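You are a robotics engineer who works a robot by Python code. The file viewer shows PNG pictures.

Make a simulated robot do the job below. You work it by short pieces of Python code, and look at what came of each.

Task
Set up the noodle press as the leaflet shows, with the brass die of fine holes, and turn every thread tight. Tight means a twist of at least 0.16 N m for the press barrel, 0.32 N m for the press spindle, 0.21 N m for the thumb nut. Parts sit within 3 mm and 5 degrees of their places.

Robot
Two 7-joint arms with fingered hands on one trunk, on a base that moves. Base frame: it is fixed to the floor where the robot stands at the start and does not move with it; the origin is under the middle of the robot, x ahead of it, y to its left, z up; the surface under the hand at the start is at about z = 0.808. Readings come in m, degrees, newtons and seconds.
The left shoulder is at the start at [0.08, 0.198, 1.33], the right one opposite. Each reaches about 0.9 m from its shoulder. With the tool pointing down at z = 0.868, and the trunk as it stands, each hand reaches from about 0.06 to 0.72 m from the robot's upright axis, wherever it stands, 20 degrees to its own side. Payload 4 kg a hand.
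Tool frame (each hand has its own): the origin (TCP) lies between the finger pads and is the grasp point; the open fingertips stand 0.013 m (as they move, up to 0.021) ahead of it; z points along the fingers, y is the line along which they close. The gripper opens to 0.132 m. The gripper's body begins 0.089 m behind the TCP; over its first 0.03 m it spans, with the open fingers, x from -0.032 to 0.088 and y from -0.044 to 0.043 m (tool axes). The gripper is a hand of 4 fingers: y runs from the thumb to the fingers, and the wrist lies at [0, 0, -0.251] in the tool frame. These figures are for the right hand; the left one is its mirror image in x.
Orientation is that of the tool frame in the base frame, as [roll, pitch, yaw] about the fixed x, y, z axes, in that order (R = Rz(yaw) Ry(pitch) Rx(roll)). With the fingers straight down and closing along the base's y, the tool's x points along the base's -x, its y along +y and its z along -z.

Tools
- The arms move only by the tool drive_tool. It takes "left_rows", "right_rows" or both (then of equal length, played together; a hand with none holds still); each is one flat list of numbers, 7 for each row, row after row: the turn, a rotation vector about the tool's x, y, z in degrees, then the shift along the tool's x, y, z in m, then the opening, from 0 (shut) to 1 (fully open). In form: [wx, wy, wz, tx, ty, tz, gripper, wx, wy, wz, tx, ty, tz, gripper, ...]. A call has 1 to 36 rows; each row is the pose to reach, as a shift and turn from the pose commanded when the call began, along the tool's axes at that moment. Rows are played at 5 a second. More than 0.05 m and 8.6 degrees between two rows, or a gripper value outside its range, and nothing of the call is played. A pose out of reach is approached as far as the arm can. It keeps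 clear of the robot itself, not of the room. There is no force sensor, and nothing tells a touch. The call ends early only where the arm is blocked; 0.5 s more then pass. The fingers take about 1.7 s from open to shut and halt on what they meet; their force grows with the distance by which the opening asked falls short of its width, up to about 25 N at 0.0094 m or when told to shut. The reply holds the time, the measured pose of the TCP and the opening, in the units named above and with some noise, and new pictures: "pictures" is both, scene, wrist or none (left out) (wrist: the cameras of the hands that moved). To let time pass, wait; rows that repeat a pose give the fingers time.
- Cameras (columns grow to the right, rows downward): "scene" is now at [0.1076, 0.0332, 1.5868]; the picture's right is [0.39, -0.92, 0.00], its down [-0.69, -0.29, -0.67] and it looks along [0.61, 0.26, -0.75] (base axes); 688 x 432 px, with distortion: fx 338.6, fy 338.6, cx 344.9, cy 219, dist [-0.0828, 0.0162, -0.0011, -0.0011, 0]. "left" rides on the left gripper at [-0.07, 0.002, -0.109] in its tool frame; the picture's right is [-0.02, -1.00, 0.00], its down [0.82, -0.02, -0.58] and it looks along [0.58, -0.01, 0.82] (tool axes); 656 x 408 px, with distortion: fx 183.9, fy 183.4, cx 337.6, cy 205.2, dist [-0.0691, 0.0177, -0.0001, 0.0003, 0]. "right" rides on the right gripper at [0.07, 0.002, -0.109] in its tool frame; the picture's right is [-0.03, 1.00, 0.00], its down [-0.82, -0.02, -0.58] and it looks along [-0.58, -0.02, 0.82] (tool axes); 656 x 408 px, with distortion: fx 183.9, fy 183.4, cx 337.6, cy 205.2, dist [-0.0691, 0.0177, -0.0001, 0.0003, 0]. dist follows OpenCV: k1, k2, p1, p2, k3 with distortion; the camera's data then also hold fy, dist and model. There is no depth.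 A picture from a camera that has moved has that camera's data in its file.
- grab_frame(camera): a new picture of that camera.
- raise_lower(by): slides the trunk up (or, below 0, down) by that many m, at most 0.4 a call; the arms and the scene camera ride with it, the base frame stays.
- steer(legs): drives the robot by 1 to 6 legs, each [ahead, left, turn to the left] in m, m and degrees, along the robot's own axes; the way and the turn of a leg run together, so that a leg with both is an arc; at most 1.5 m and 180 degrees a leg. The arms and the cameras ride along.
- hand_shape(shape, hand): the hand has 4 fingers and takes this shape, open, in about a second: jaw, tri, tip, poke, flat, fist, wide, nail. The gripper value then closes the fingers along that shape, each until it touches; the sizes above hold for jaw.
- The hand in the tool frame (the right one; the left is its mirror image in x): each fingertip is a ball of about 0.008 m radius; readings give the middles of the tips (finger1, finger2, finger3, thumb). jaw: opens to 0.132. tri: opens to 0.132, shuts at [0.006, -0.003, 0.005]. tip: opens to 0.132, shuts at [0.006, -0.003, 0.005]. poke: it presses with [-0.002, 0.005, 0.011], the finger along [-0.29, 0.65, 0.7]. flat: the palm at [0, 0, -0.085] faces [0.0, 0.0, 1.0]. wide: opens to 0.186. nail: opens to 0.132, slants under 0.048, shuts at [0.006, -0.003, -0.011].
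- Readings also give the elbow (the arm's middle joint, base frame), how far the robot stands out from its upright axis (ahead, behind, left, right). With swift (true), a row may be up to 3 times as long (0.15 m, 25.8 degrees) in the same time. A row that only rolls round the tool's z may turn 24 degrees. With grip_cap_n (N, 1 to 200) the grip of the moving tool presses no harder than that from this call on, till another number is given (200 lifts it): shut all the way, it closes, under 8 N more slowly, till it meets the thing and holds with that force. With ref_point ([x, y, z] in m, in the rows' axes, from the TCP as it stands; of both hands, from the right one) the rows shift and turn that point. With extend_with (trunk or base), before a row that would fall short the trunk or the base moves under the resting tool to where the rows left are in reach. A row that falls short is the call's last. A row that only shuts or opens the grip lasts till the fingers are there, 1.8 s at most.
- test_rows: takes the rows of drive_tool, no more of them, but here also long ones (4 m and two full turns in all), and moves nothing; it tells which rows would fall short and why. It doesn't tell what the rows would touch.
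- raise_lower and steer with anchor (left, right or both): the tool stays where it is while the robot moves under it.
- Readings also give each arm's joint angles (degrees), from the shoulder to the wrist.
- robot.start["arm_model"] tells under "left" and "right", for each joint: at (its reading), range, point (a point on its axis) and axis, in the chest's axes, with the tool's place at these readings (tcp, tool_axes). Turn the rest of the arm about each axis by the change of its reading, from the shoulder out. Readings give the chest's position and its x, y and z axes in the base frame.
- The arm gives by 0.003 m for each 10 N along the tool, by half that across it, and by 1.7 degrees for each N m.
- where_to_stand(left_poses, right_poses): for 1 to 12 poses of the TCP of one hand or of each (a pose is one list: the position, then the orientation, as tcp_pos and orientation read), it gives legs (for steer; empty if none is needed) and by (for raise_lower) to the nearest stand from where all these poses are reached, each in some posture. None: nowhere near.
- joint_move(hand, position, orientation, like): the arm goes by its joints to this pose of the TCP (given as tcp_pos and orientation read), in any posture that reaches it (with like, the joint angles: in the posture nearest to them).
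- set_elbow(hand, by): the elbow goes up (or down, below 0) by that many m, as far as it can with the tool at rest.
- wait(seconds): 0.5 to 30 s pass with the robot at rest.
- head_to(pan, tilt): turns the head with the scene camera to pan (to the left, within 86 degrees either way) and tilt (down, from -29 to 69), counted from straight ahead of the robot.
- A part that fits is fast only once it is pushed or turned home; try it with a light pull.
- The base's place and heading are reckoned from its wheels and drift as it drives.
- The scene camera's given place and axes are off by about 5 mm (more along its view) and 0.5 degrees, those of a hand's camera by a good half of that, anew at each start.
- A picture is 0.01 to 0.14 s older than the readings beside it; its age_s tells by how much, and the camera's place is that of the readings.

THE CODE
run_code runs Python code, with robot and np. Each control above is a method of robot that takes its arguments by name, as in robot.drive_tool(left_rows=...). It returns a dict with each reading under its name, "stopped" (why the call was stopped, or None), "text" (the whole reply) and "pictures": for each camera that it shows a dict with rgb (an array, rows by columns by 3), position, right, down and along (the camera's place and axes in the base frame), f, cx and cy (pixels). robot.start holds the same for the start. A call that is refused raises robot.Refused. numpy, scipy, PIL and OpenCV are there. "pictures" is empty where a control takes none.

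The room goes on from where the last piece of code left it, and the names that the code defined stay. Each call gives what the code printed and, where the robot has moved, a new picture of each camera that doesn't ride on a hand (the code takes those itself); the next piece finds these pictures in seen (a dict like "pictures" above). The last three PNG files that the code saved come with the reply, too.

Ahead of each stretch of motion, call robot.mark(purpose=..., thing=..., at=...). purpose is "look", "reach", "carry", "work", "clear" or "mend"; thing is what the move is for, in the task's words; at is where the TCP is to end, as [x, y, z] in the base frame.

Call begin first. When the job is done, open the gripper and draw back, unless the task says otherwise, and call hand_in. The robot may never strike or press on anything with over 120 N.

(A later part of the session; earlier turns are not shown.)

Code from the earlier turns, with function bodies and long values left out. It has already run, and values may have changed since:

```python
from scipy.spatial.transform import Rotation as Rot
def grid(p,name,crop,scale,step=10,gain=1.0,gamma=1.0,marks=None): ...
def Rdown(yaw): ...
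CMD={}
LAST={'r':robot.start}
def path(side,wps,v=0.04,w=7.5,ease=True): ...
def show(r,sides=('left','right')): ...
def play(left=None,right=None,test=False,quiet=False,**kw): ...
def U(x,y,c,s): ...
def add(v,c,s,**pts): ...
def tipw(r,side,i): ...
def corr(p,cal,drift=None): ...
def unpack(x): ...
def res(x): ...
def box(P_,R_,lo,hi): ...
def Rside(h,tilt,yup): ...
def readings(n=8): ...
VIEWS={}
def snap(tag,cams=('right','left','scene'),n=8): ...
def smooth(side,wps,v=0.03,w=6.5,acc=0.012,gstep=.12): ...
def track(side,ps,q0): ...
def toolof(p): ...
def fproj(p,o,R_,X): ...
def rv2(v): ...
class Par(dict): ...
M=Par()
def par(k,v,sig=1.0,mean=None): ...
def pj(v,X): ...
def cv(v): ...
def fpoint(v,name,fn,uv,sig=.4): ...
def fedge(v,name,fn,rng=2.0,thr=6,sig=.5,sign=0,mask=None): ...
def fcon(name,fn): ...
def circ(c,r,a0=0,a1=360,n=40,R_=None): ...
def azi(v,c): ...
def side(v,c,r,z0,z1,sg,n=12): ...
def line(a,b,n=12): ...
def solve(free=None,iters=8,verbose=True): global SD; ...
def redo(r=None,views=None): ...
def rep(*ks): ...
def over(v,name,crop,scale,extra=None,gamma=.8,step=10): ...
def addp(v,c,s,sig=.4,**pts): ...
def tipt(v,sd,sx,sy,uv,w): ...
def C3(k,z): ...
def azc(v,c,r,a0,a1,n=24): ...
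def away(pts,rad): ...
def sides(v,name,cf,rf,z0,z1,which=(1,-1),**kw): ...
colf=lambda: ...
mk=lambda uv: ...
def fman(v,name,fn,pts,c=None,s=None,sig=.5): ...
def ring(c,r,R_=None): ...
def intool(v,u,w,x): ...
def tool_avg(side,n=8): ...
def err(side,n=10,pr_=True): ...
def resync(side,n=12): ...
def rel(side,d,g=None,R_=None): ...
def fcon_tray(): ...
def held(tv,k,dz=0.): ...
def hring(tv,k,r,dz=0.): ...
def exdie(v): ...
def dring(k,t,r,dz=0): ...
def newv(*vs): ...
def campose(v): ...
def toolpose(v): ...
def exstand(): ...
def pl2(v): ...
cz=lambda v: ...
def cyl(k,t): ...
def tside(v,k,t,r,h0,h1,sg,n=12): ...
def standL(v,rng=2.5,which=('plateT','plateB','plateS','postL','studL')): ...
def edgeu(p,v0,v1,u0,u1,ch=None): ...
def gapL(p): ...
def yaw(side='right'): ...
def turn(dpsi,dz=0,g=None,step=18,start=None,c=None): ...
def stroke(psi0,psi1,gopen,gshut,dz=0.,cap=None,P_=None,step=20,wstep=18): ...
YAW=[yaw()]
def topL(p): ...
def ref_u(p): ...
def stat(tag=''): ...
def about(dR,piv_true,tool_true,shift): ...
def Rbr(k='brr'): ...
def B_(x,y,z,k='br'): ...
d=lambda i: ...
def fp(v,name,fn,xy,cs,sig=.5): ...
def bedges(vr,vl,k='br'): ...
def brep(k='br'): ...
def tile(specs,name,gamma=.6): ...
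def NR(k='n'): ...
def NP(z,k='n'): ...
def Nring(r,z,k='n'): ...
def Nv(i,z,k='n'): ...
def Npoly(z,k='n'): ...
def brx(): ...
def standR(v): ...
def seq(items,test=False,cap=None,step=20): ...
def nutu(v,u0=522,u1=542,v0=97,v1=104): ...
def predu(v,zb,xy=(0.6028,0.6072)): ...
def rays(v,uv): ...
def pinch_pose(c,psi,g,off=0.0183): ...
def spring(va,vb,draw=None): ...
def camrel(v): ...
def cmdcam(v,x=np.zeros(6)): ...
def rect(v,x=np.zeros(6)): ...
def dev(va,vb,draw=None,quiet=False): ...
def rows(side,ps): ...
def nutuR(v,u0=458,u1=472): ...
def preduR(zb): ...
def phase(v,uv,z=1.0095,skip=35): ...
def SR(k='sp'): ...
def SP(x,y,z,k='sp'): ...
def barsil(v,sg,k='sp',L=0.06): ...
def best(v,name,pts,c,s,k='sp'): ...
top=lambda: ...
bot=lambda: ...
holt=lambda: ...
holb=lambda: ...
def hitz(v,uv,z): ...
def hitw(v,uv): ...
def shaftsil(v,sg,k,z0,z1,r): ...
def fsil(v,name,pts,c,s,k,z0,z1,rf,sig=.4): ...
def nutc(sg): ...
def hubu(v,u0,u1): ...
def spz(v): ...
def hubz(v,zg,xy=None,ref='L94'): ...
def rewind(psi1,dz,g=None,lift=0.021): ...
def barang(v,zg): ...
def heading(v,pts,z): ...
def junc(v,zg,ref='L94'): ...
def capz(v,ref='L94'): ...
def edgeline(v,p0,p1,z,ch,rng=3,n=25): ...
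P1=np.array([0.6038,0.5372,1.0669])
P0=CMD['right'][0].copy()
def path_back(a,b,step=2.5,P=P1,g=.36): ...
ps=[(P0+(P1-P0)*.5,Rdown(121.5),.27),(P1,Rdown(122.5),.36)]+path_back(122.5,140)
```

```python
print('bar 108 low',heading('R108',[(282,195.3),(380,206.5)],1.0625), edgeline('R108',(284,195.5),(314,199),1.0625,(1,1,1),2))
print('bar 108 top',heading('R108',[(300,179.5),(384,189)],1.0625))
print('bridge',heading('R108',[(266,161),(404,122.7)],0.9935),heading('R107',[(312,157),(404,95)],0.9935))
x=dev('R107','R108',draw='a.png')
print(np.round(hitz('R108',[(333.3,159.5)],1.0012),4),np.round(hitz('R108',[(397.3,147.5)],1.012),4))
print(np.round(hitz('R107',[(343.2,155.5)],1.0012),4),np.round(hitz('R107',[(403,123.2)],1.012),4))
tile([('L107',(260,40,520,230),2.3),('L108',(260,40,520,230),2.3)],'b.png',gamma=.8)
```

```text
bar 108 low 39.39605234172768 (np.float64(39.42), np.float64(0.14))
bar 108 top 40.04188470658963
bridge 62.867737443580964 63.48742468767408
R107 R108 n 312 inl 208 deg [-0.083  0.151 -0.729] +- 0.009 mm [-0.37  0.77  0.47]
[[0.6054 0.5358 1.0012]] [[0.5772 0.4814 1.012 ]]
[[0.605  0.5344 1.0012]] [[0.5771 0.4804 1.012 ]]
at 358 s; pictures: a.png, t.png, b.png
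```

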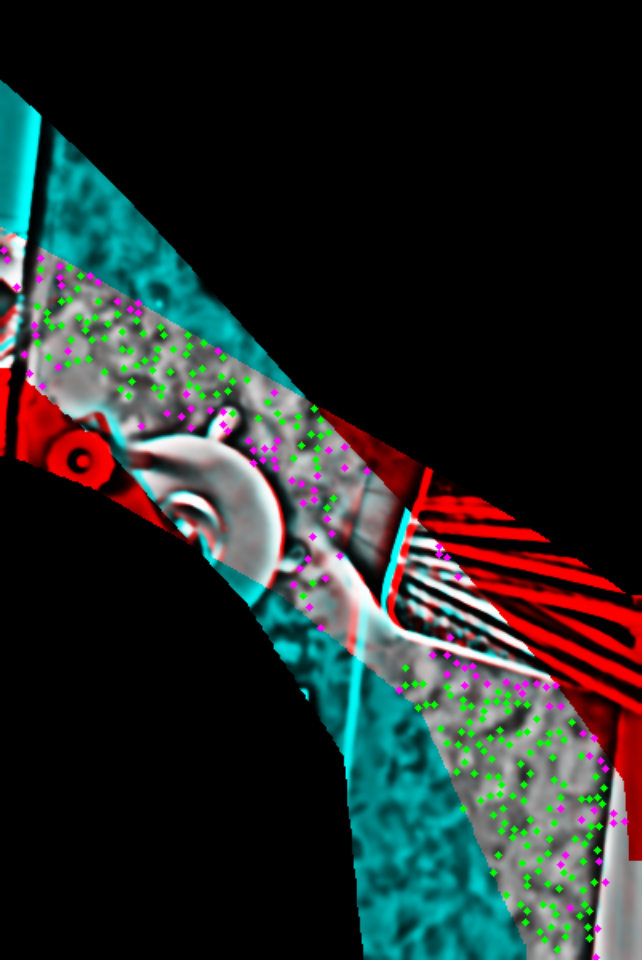

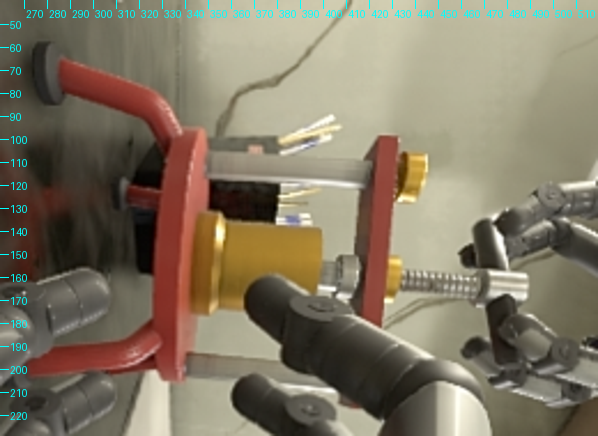

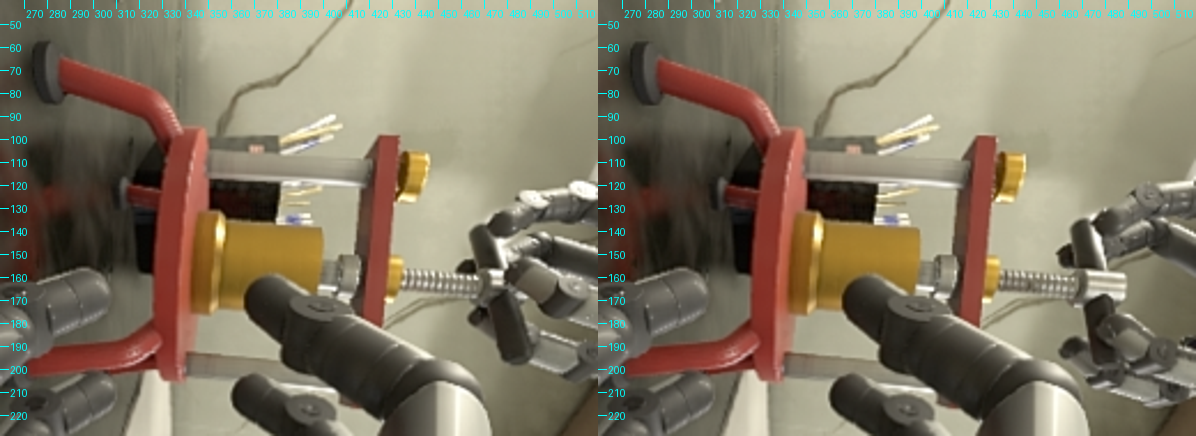

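```python
print({k:np.round(v,4) for k,v in M.items()})
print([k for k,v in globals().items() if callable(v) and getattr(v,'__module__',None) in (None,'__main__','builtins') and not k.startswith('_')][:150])
grid(VIEWS['L108'],'a.png',(230,40,430,260),5,10,gamma=.7)
grid(VIEWS['S108'],'b.png',(270,190,400,330),7,10,gamma=.7)
print(robot.start['arm_model']['left'])
```

```text
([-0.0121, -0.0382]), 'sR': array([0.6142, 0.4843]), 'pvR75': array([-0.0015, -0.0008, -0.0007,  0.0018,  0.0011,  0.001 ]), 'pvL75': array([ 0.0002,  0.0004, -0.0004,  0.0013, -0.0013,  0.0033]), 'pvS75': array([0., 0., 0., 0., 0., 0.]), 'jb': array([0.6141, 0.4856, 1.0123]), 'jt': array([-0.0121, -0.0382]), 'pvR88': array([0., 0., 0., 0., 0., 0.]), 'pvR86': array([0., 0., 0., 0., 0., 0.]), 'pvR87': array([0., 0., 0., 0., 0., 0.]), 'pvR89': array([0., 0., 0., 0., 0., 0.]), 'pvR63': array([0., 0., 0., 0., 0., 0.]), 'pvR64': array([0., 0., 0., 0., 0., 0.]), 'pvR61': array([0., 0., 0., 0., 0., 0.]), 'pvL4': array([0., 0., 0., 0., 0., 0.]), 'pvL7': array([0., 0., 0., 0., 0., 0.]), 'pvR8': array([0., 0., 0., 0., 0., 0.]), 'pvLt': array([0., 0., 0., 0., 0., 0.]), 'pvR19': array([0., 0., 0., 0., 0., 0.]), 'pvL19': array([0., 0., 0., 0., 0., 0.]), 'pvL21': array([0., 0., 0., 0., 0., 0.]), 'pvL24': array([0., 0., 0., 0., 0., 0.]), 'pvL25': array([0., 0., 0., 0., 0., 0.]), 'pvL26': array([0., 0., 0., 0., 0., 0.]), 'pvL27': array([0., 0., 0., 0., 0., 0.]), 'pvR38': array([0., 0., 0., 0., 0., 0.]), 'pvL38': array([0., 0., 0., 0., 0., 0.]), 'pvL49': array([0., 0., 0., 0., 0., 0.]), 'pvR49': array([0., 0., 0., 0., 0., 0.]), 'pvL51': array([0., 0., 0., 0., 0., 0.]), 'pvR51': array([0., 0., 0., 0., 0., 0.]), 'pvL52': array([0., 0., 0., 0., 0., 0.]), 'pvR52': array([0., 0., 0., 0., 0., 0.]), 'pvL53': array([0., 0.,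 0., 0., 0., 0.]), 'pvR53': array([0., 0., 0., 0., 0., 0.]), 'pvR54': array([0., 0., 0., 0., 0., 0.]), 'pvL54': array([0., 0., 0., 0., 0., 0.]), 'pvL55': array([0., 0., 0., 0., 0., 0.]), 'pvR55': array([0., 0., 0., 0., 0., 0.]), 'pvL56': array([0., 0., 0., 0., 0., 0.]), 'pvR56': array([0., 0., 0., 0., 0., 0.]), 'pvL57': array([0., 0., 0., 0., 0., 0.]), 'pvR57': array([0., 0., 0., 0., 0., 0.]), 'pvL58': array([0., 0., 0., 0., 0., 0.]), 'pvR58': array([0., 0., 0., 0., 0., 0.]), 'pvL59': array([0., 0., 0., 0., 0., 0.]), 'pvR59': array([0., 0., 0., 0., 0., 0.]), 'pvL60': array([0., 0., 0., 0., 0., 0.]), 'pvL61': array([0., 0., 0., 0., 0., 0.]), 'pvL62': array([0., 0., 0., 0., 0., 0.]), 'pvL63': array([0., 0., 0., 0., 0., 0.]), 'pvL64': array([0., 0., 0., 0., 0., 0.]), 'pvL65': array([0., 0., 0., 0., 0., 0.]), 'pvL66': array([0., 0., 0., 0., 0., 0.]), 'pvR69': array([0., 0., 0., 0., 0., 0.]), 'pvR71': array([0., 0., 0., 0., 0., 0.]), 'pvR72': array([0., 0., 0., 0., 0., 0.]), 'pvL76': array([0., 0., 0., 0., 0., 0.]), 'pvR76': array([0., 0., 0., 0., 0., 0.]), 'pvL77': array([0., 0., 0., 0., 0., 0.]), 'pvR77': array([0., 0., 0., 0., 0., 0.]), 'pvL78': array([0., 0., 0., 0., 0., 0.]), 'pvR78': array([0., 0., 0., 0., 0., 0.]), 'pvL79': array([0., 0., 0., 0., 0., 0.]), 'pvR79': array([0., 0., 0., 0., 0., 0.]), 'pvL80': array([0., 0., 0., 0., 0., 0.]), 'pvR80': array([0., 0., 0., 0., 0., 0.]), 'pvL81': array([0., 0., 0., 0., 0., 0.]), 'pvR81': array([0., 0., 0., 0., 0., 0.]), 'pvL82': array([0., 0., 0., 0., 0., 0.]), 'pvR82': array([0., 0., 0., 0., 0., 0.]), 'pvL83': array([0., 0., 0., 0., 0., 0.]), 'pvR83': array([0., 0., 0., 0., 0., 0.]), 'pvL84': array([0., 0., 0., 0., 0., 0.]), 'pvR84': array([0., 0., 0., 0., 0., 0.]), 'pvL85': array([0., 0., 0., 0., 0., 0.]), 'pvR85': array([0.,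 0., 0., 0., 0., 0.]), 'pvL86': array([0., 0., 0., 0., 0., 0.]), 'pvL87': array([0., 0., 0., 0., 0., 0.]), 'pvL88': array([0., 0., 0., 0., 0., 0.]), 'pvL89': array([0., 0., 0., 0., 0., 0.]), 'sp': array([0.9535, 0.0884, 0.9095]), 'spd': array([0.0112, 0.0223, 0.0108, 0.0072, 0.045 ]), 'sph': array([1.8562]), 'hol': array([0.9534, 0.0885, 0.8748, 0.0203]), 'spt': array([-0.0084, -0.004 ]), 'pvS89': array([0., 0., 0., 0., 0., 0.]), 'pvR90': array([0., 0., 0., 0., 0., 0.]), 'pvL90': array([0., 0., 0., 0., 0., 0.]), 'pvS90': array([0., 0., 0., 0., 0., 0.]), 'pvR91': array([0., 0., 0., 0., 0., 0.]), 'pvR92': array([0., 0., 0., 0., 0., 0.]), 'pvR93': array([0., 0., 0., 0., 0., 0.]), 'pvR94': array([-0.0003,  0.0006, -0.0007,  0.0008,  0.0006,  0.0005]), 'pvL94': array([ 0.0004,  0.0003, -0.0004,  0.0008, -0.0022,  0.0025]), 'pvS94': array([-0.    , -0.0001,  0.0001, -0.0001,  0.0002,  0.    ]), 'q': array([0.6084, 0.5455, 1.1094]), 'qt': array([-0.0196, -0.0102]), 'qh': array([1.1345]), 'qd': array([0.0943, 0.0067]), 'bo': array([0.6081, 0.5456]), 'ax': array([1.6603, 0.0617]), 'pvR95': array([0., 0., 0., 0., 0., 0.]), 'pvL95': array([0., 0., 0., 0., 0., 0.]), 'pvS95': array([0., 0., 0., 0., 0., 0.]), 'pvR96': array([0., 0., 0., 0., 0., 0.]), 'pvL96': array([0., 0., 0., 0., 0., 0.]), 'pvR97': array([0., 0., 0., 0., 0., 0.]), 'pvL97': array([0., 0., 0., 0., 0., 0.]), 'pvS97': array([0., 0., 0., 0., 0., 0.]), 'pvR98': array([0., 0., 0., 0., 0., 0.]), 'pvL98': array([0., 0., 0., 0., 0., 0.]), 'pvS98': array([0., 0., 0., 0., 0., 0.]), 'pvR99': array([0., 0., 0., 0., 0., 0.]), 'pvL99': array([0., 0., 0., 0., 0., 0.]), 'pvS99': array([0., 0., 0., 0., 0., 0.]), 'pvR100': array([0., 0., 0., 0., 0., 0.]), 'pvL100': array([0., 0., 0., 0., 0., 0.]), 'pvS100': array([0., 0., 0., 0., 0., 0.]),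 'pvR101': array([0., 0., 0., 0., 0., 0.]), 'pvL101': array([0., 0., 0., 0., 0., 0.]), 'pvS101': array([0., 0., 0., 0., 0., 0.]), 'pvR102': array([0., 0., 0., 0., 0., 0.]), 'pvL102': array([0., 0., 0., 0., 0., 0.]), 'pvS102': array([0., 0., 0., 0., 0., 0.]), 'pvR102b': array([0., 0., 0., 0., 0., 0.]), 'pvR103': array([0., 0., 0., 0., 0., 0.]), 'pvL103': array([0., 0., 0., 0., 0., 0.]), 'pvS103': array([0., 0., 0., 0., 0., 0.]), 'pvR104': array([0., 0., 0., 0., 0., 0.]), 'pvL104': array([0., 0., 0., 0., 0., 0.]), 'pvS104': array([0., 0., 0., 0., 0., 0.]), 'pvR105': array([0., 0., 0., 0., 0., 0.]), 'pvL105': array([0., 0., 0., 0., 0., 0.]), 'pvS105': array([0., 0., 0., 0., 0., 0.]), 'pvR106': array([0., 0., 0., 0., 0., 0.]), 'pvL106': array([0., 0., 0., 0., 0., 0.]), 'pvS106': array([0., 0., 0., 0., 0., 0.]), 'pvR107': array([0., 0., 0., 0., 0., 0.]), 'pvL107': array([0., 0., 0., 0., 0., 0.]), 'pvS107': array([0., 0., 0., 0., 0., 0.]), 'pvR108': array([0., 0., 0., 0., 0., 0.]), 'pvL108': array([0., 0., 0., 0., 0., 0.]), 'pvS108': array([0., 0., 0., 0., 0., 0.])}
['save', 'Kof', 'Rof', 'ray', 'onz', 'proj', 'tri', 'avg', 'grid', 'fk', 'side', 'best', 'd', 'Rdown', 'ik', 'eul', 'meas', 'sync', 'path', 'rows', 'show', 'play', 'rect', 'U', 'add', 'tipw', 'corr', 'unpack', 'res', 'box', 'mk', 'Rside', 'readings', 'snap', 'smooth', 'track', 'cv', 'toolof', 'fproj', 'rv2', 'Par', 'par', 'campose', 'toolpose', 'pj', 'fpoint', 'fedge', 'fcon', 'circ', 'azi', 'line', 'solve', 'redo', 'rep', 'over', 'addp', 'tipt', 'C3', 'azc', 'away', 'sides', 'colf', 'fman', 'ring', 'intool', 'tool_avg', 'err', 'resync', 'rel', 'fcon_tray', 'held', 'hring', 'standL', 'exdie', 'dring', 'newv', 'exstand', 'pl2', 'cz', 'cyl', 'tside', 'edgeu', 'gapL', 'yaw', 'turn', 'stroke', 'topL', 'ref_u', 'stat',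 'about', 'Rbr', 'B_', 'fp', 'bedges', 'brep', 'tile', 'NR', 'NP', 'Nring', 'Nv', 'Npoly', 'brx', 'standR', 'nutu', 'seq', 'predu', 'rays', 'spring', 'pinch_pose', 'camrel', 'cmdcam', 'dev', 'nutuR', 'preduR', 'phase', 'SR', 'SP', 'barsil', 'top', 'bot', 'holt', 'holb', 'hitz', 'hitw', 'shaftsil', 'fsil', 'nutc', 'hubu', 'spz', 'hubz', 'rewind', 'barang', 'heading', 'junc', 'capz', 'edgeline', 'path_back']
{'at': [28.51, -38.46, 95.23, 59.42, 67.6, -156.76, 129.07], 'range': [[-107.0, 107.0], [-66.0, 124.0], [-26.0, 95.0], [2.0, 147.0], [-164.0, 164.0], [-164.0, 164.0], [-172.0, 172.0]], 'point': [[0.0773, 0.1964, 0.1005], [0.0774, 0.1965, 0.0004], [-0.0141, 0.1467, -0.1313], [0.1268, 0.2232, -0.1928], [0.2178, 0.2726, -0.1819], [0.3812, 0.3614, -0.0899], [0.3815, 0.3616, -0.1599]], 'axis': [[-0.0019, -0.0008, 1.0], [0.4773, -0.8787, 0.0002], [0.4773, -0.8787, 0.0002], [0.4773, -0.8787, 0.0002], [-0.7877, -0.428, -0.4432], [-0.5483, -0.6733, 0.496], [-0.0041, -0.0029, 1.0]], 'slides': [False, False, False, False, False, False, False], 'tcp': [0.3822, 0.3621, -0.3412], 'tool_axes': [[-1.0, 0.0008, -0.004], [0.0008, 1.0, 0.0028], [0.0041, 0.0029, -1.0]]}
at 358 s; pictures: a.png, b.png
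```

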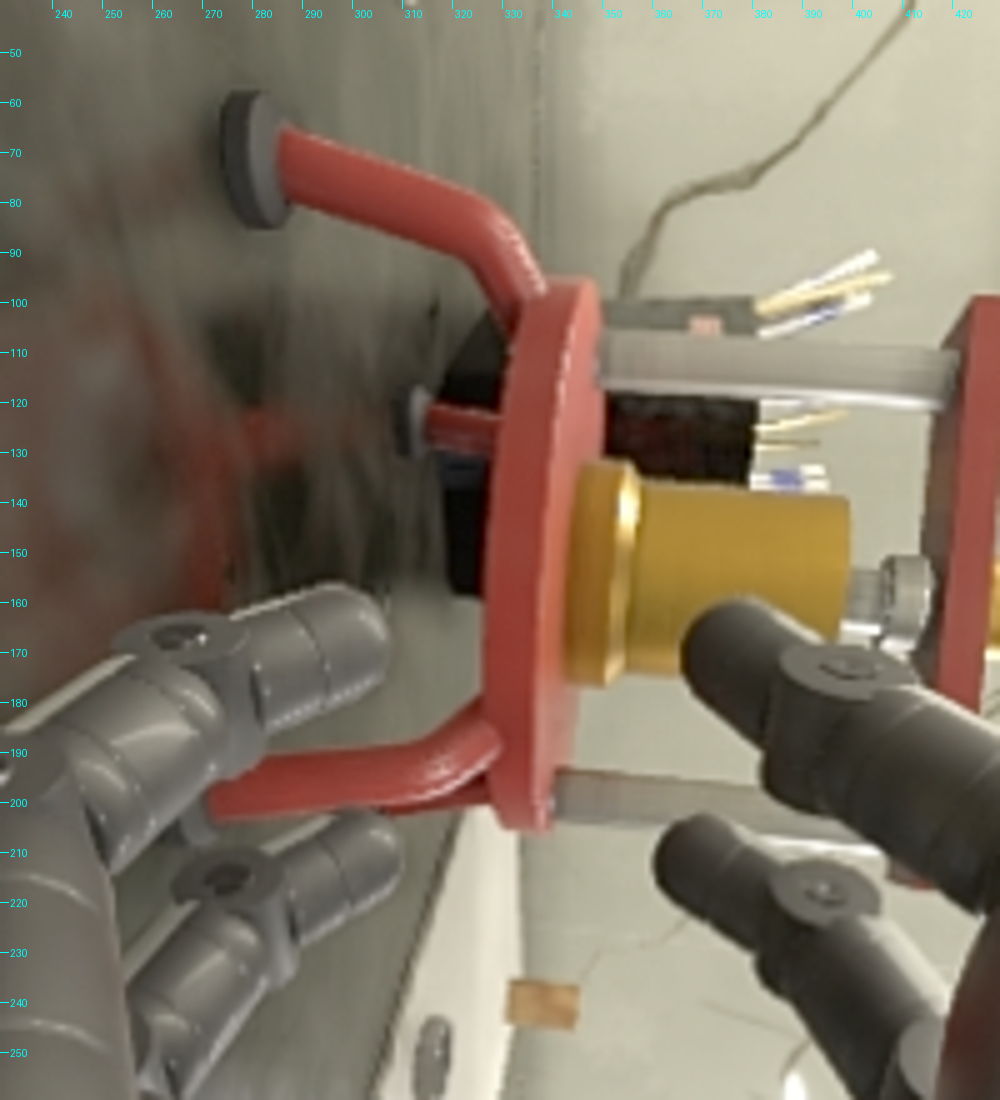

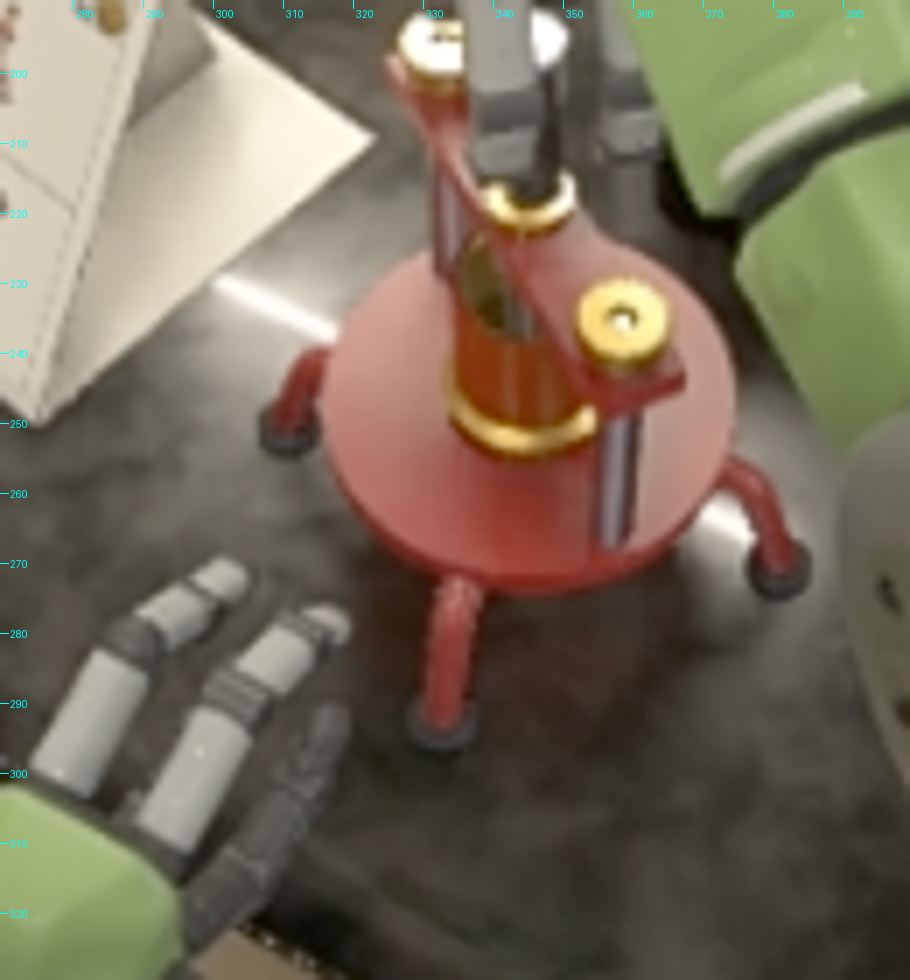

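```python
print(M['plate'],M['col'])
C=np.array([0.6045,0.5350])
F=hitz('S108',[(309.5,250.5),(331.5,292.3),(379.7,270.5)],0.816)
for f in F: d_=f[:2]-C;print('foot S',f.round(4),np.hypot(*d_).round(4),(np.degrees(np.arctan2(d_[1],d_[0]))%360).round(1))
F=hitz('L108',[(281,71),(313,123.5)],0.816)
for f in F: d_=f[:2]-C;print('foot L',f.round(4),np.hypot(*d_).round(4),(np.degrees(np.arctan2(d_[1],d_[0]))%360).round(1))
def legpts(C,hd,prof):
    u=np.array([np.cos(np.radians(hd)),np.sin(np.radians(hd)),0]);K=[np.r_[C,0]+u*r+[0,0,z] for r,z in prof]
    return np.vstack([line(a,b,12) for a,b in zip(K[:-1],K[1:])])
# profile of the far-left leg: rays cut with its upright plane
def onplane(v,uv,C,hd):
    n=np.array([-np.sin(np.radians(hd)),np.cos(np.radians(hd)),0]);o,dd=rays(v,uv);X=o+dd*(((np.r_[C,0]-o)@n)/(dd@n))[:,None]
    return np.c_[np.hypot(*(X[:,:2]-C).T),X[:,2]]
print(onplane('L108',[(281,71),(305,77.5),(324,84.5),(333,99)],C,107.7).round(4))
print(onplane('L108',[(272,197),(300,195.5),(315,194),(327,186.5)],C,197.7).round(4))
```

```text
[0.8844 0.8729 0.0731] [0.609  0.545  0.8916]
foot S [0.5707 0.6292 0.816 ] 0.1 109.7
foot S [0.5079 0.5068 0.816 ] 0.1006 196.2
foot S [0.63   0.4426 0.816 ] 0.0959 285.4
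foot L [0.5634 0.6261 0.816 ] 0.1 114.3
foot L [0.693  0.5642 0.816 ] 0.0932 18.2
[[0.0973 0.8112]
 [0.0914 0.8378]
 [0.085  0.8588]
 [0.0703 0.8688]]
[[0.0996 0.8171]
 [0.093  0.8466]
 [0.0884 0.8621]
 [0.0742 0.8728]]
at 358 s; pictures: none, as the robot has not moved
```

```python
RL=CMD['left'][1].copy();hd0=np.degrees(np.arctan2(RL[1,2],RL[0,2]));print(hd0)
ea=-np.array([np.cos(np.radians(hd0)),np.sin(np.radians(hd0))]);eb=np.array([-ea[1],ea[0]])
G=np.r_[C+ea*.054+eb*-.0228,0.8805];print(G,eb,(CMD['left'][0][:2]-C)@eb)
def arcL(P,R_,a,c=C,shift=(0,0)):
    Z=Rot.from_euler('z',a,degrees=True).as_matrix();c3=np.r_[c,0];return c3+Z@(P-c3)+np.r_[shift,0],Z@R_
reach=smooth('left',[(G+np.r_[ea*.035,.003],RL,.26,.03),(G,RL,.22,.014)])
arc=[(*arcL(G,RL,a),0.) for a in np.arange(4,45,4)]
play(left=reach+arc,test=True)
prof=[(0.068,0.872),(0.087,0.860),(0.098,0.815)]
legs=np.vstack([legpts(C,h,prof) for h in (17.7,107.7,197.7,287.7)])
side=np.vstack([line(np.r_[C+ea*.14+eb*b,0.865],np.r_[C+ea*.049+eb*b,0.865],25) for b in (-.0228+.027,)])
ex=np.vstack([legs,side,ring(np.r_[C,.8844],.0731),ring(np.r_[C,.8729],.0731)])
over('L108','a.png',(230,40,430,260),4.5,extra=ex)
over('S108','b.png',(270,190,400,330),7,extra=ex)
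print('leaflet corners',hitz('S108',[(274,250),(322,209)],0.81))
```

```text
6.552911241669931
[0.5483 0.5515 0.8805] [ 0.1141 -0.9935] -0.02088717273776492
left hand would fall short: row 9, 10, 11, 12, 13, 14, 15, 16, 17 (row 9: the arm can't take that pose from this posture; short by 0.003 m and 3.0 degrees; another posture of the arm reaches the last pose; with extend_with the robot looks for a place from which the rows are in reach)
left fingertips at the last pose, as now bent (base frame): [[0.54, 0.518, 0.851], [0.567, 0.495, 0.851], [0.572, 0.501, 0.906], [0.545, 0.524, 0.907]]
leaflet corners [[0.5175 0.7116 0.81  ]
 [0.7078 0.6945 0.81  ]]
at 358 s; pictures: scene, a.png, b.png
```

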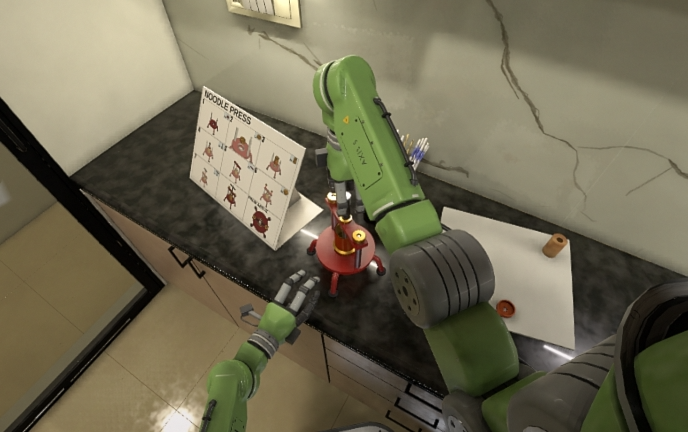

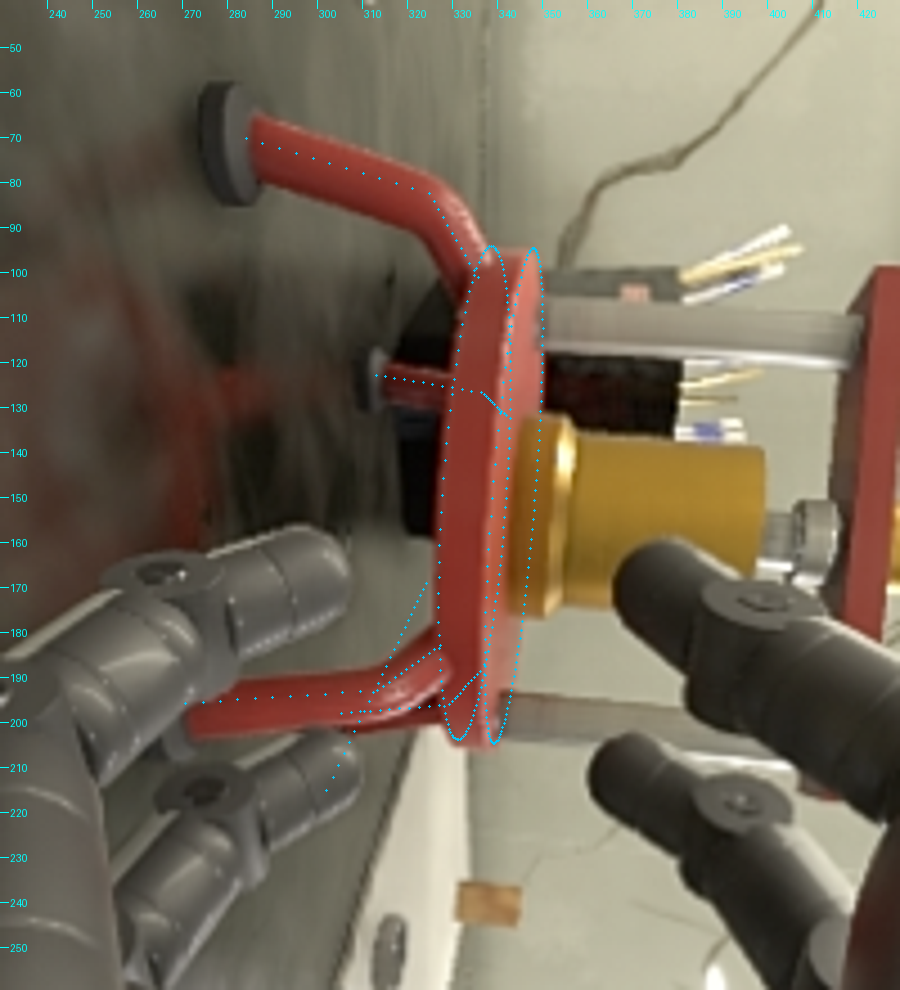

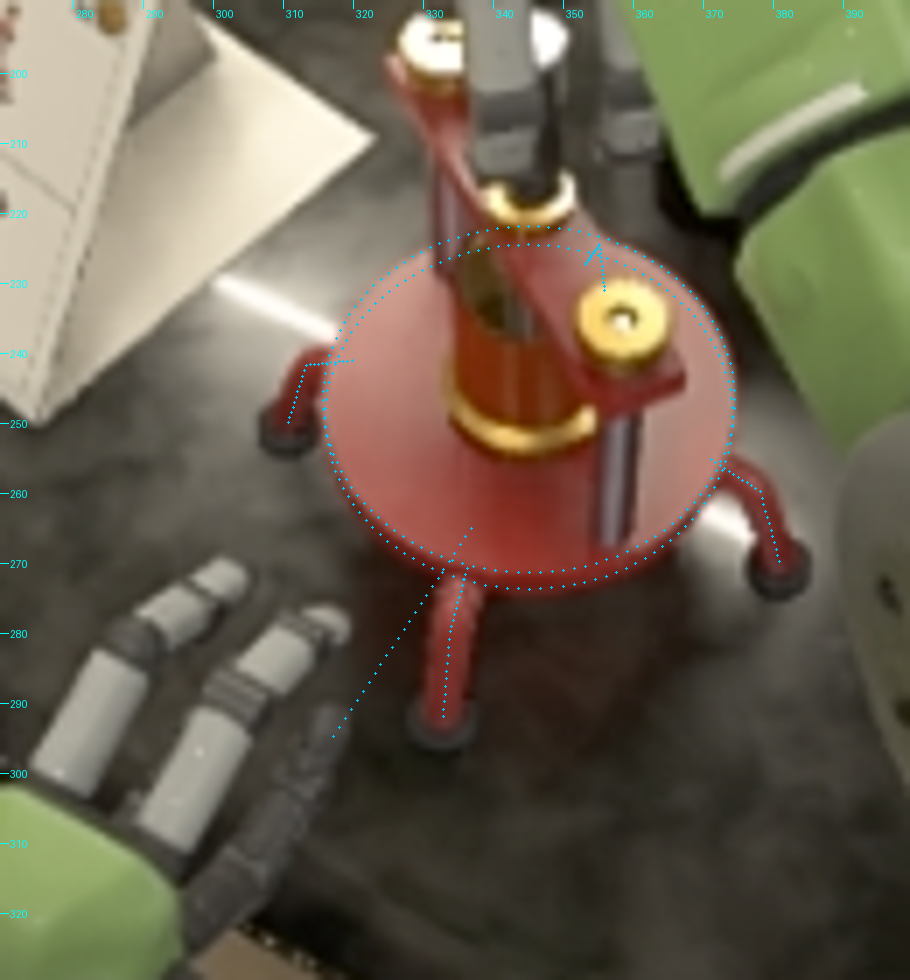

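```python
def Lgrip(hd,a=.063,z=.8805):
    R_=Rot.from_euler('z',hd-hd0,degrees=True).as_matrix()@RL;e=-np.array([np.cos(np.radians(hd)),np.sin(np.radians(hd))])
    return np.r_[C+e*a,z],R_,e
for hd in (-24,-27):
    G,RG,ea=Lgrip(hd)
    reach=smooth('left',[(G+np.r_[ea*.045,.004],RG,.26,.025),(G,RG,.22,.014)])
    arc=[(*arcL(G,RG,a),0.) for a in np.arange(3,46,3)]
    print(hd,G,len(reach));play(left=reach+arc,test=True)
    for xx in (.088,):
        for zz in (-.089,-.119): print('cam corner',G+RG@np.array([-xx,0,zz]))
print('leaflet',hitz('S108',[(274,250),(190,178)],0.81))
print(LAST['r']['left_elbow'])
```

```text
-24 [0.5469 0.5606 0.8805] 10
left hand would fall short: row 24, 25 (row 24: the arm can't take that pose from this posture; short by 0.006 m and 5.0 degrees; another posture of the arm reaches the last pose; with extend_with the robot looks for a place from which the rows are in reach)
left fingertips at the last pose, as now bent (base frame): [[0.54, 0.528, 0.851], [0.553, 0.494, 0.851], [0.56, 0.497, 0.906], [0.548, 0.531, 0.907]]
cam corner [0.5023 0.6768 0.8933]
cam corner [0.4752 0.6889 0.8977]
-27 [0.5484 0.5636 0.8805] 10
left hand would fall short: row 25 (row 25: the arm can't take that pose from this posture; short by 0.006 m and 5.0 degrees; another posture of the arm reaches the last pose; with extend_with the robot looks for a place from which the rows are in reach)
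left fingertips at the last pose, as now bent (base frame): [[0.54, 0.531, 0.851], [0.551, 0.497, 0.851], [0.559, 0.499, 0.906], [0.548, 0.534, 0.907]]
cam corner [0.5098 0.682  0.8933]
cam corner [0.4834 0.6955 0.8977]
leaflet [[0.5175 0.7116 0.81  ]
 [0.5575 1.1266 0.81  ]]
[-0.0155, 0.337, 1.0225]
at 358 s; pictures: scene
```

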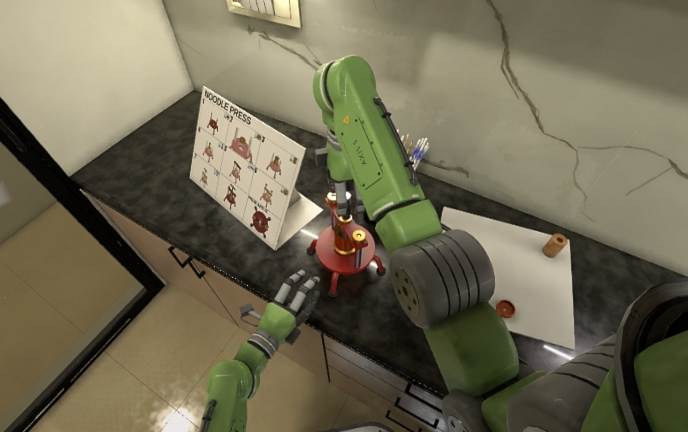

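```python
G,RG,ea=Lgrip(-24)
reach=smooth('left',[(G+np.r_[ea*.045,.004],RG,.26,.025),(G,RG,.2,.014)])
robot.mark(purpose='mend',thing='noodle press stand',at=[float(x) for x in G])
P1=np.array([0.6043,0.5368,1.0672])
play(left=reach,right=path_back(140,123,1.7,P=P1),quiet=True);YAW[0]=123.
stat()
snap('109');newv('R109','L109','S109')
r=LAST['r'];Pl,Rl=toolpose('L109')[:2];tl=np.array(r['left_fingertips'])@Rl.T+Pl;print(tl.round(4),np.hypot(*(tl[:,:2]-C).T).round(4),r['left_joint angles'],r['left_elbow'])
ex=np.vstack([legs,tl,ring(np.r_[C,.8844],.0731),ring(np.r_[C,.8729],.0731)])
over('L109','a.png',(230,60,440,280),4.3,extra=ex)
grid(VIEWS['R109'],'b.png',(250,70,440,240),4,10,gamma=.55)
```

```text
361.3 None w 0.0476 dyaw 0.2 err [-1.2  0.7 -2.6] [-0.48 -0.05  0.33] L [-1.1 -0.8 -0.1] [-0.22 -0.37 -0.05] q [-12.2, 11.1, 84.4, 18.1, 117.3, 150.4, -37.3] tips [[17.6, 32.6, 5.0], [-18.1, 32.0, 4.9], [-18.5, -30.7, 5.0], [18.0, -32.6, 5.5]]
[[0.5532 0.573  0.861 ]
 [0.5381 0.5398 0.8613]
 [0.5437 0.5384 0.9019]
 [0.5579 0.5707 0.9025]] [0.0639 0.0666 0.0609 0.0587] [-0.3, 3.7, 7.7, 66.1, 109.7, -81.3, 102.5] [0.1134, 0.4496, 1.014]
at 361 s; pictures: scene, a.png, b.png
```

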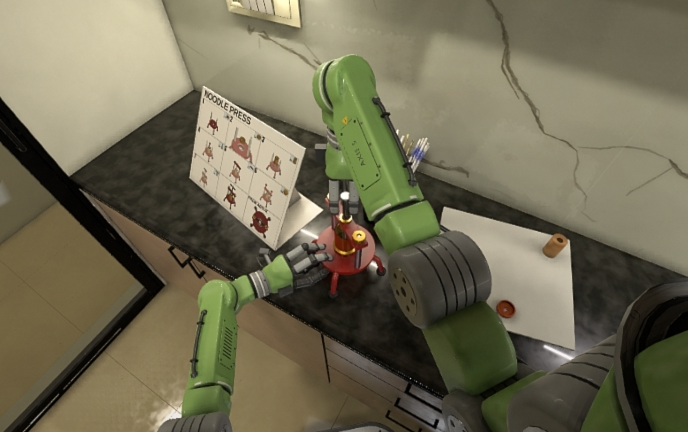

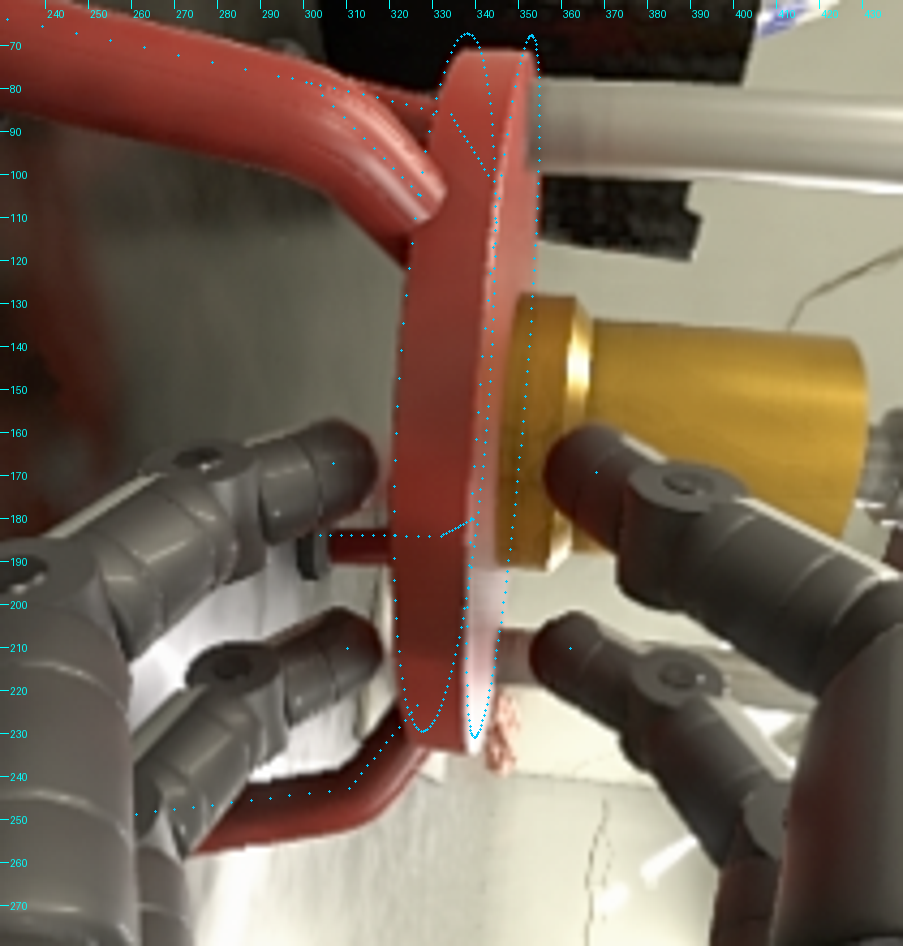

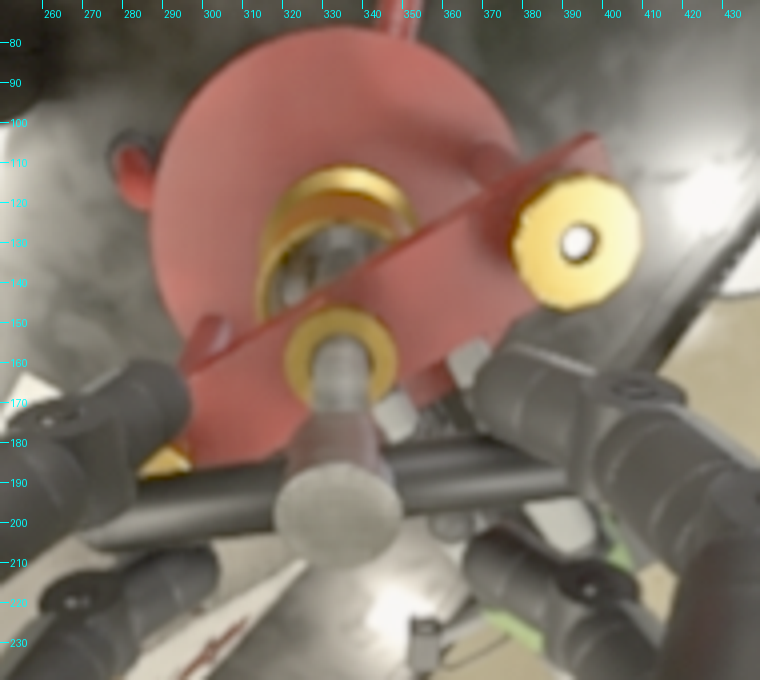

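```python
G2=np.r_[G[:2]-ea*.004+np.array([-ea[1],ea[0]])*.0015,0.8783];print(G2)
robot.mark(purpose='mend',thing='noodle press stand',at=[float(x) for x in G2])
play(left=[(G2,RG,.14),(G2,RG,0.)],quiet=True,grip_cap_n=25)
stat();r=LAST['r'];print(r['left_gripper_width'],r['left_fingertips'])
snap('110');newv('R110','L110','S110')
tile([('L109',(250,60,420,270),3),('L110',(250,60,420,270),3)],'a.png')
print('bar',heading('R109',[(283,206.3),(390,193)],1.0625),'bridge',heading('R109',[(296,161.5),(397,102.3)],.9935))
x=spring('R109','R110')
tile([('R109',(250,70,440,240),3),('R110',(250,70,440,240),3)],'b.png')
```

```text
[0.55   0.5576 0.8783]
 362.9 None w 0.0476 dyaw 0.3 err [-1.3  0.6 -2.3] [-0.45 -0.02  0.35] L [-1.  -1.  -0.1] [-0.16 -0.49 -0.08] q [-12.3, 11.1, 84.4, 18.1, 117.3, 150.4, -37.3] tips [[17.6, 32.6, 5.0], [-18.1, 32.0, 4.9], [-18.5, -30.7, 5.0], [18.0, -32.6, 5.5]]
0.0119 [[-0.0178, 0.0116, 0.0032], [0.0184, 0.0116, 0.0037], [0.0178, -0.0101, 0.0012], [-0.0189, -0.0099, 0.0042]]
bar 40.141300695585784 bridge 62.04626021679523
R109 R110 n 473 inl 334 rot deg [0.019 0.026 0.023] +- 0.002 mm [0.06 0.23 0.32] -> twist N m -0.014
at 363 s; pictures: scene, a.png, t.png, b.png
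```

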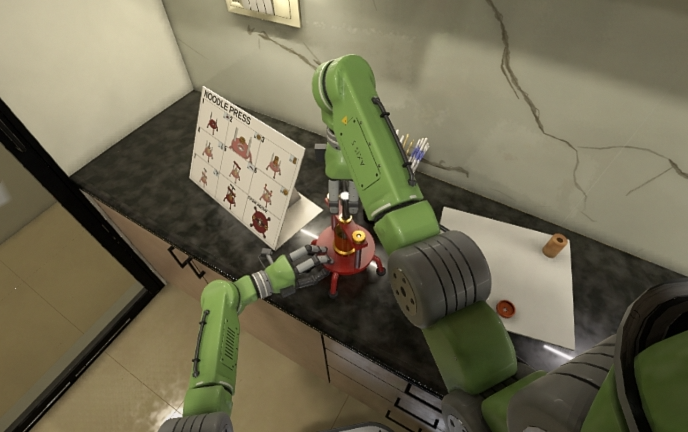

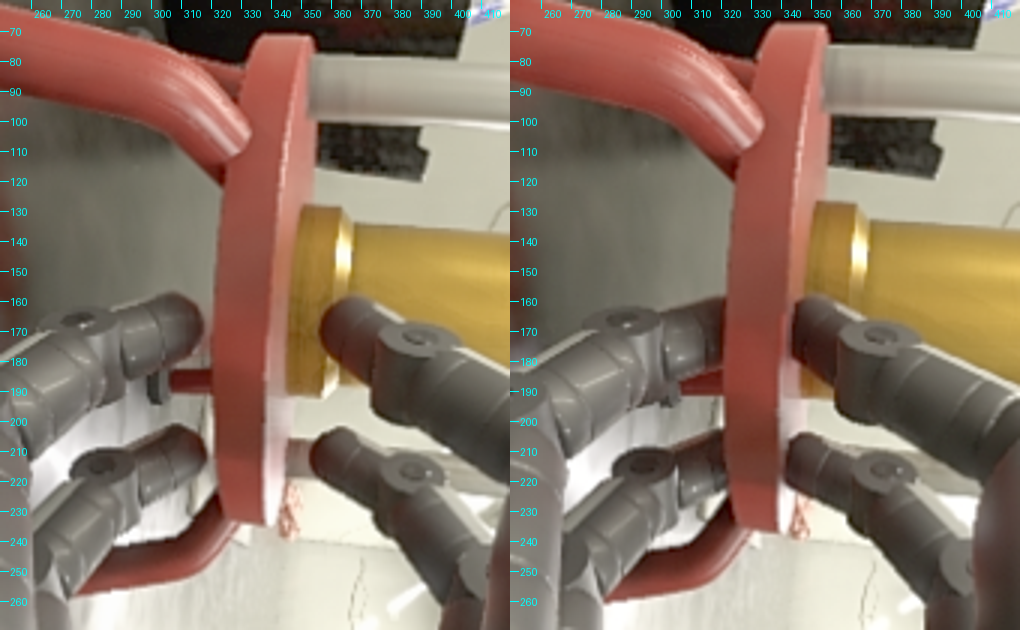

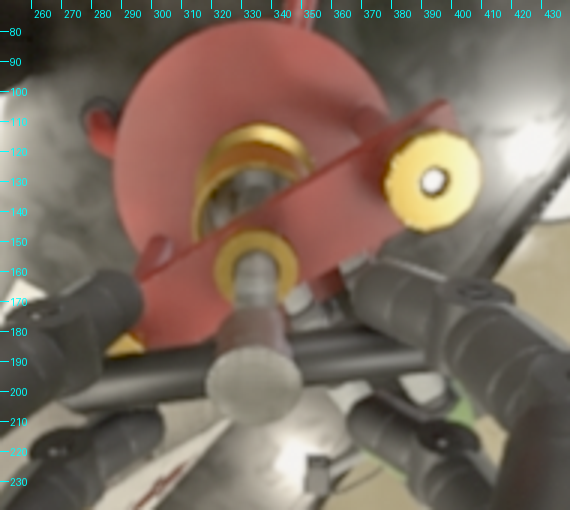

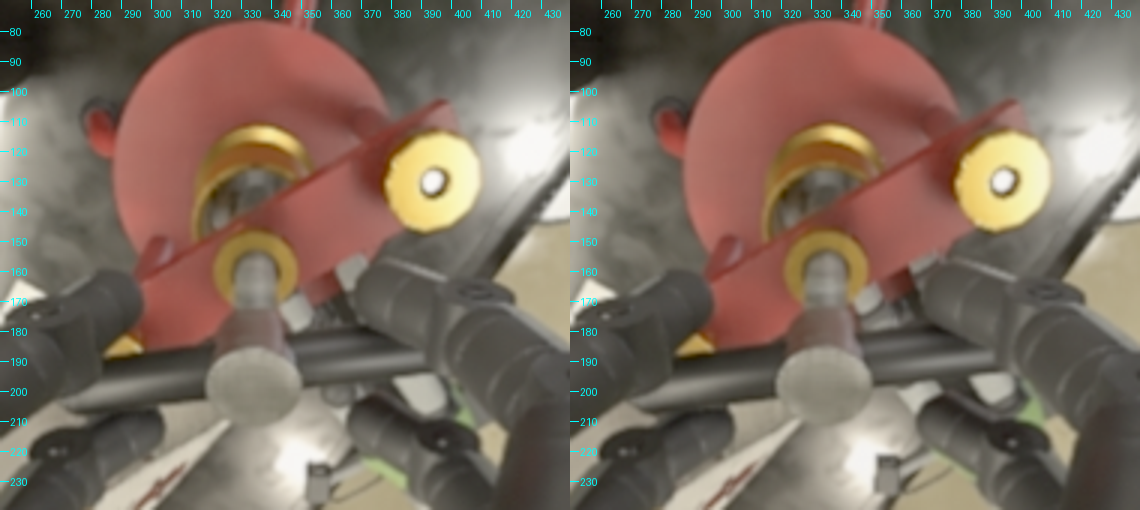

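```python
robot.mark(purpose='work',thing='press spindle',at=[float(x) for x in P1])
play(right=path_back(123,115,2,P=P1),quiet=True);YAW[0]=115.
stat()
snap('111');newv('R111','L111','S111')
x=dev('R110','R111')
tile([('R110',(250,70,440,240),3),('R111',(250,70,440,240),3)],'b.png')
grid(VIEWS['R111'],'a.png',(260,80,420,230),6,10,gamma=.5)
d_=np.abs(VIEWS['L111']['rgb'].astype(float)-VIEWS['L110']['rgb']).mean(2);print(d_[60:260,230:420].mean())
```

```text
364.2 None w 0.0466 dyaw 1.1 err [ 0.2  0.4 -1.6] [0.02 0.02 1.14] L [-1.  -1.1 -0.1] [-0.14 -0.51 -0.07] q [-12.0, 10.8, 83.2, 20.4, 116.6, 151.8, -31.4] tips [[17.8, 30.8, 5.3], [-18.1, 32.0, 4.9], [-18.5, -30.7, 5.0], [18.0, -32.6, 5.5]]
R110 R111 n 331 inl 208 deg [0.625 0.221 0.895] +- 0.01 mm [ 0.64 -1.34 -0.18]
1.0939999999999999
at 364 s; pictures: scene, t.png, b.png, a.png
```

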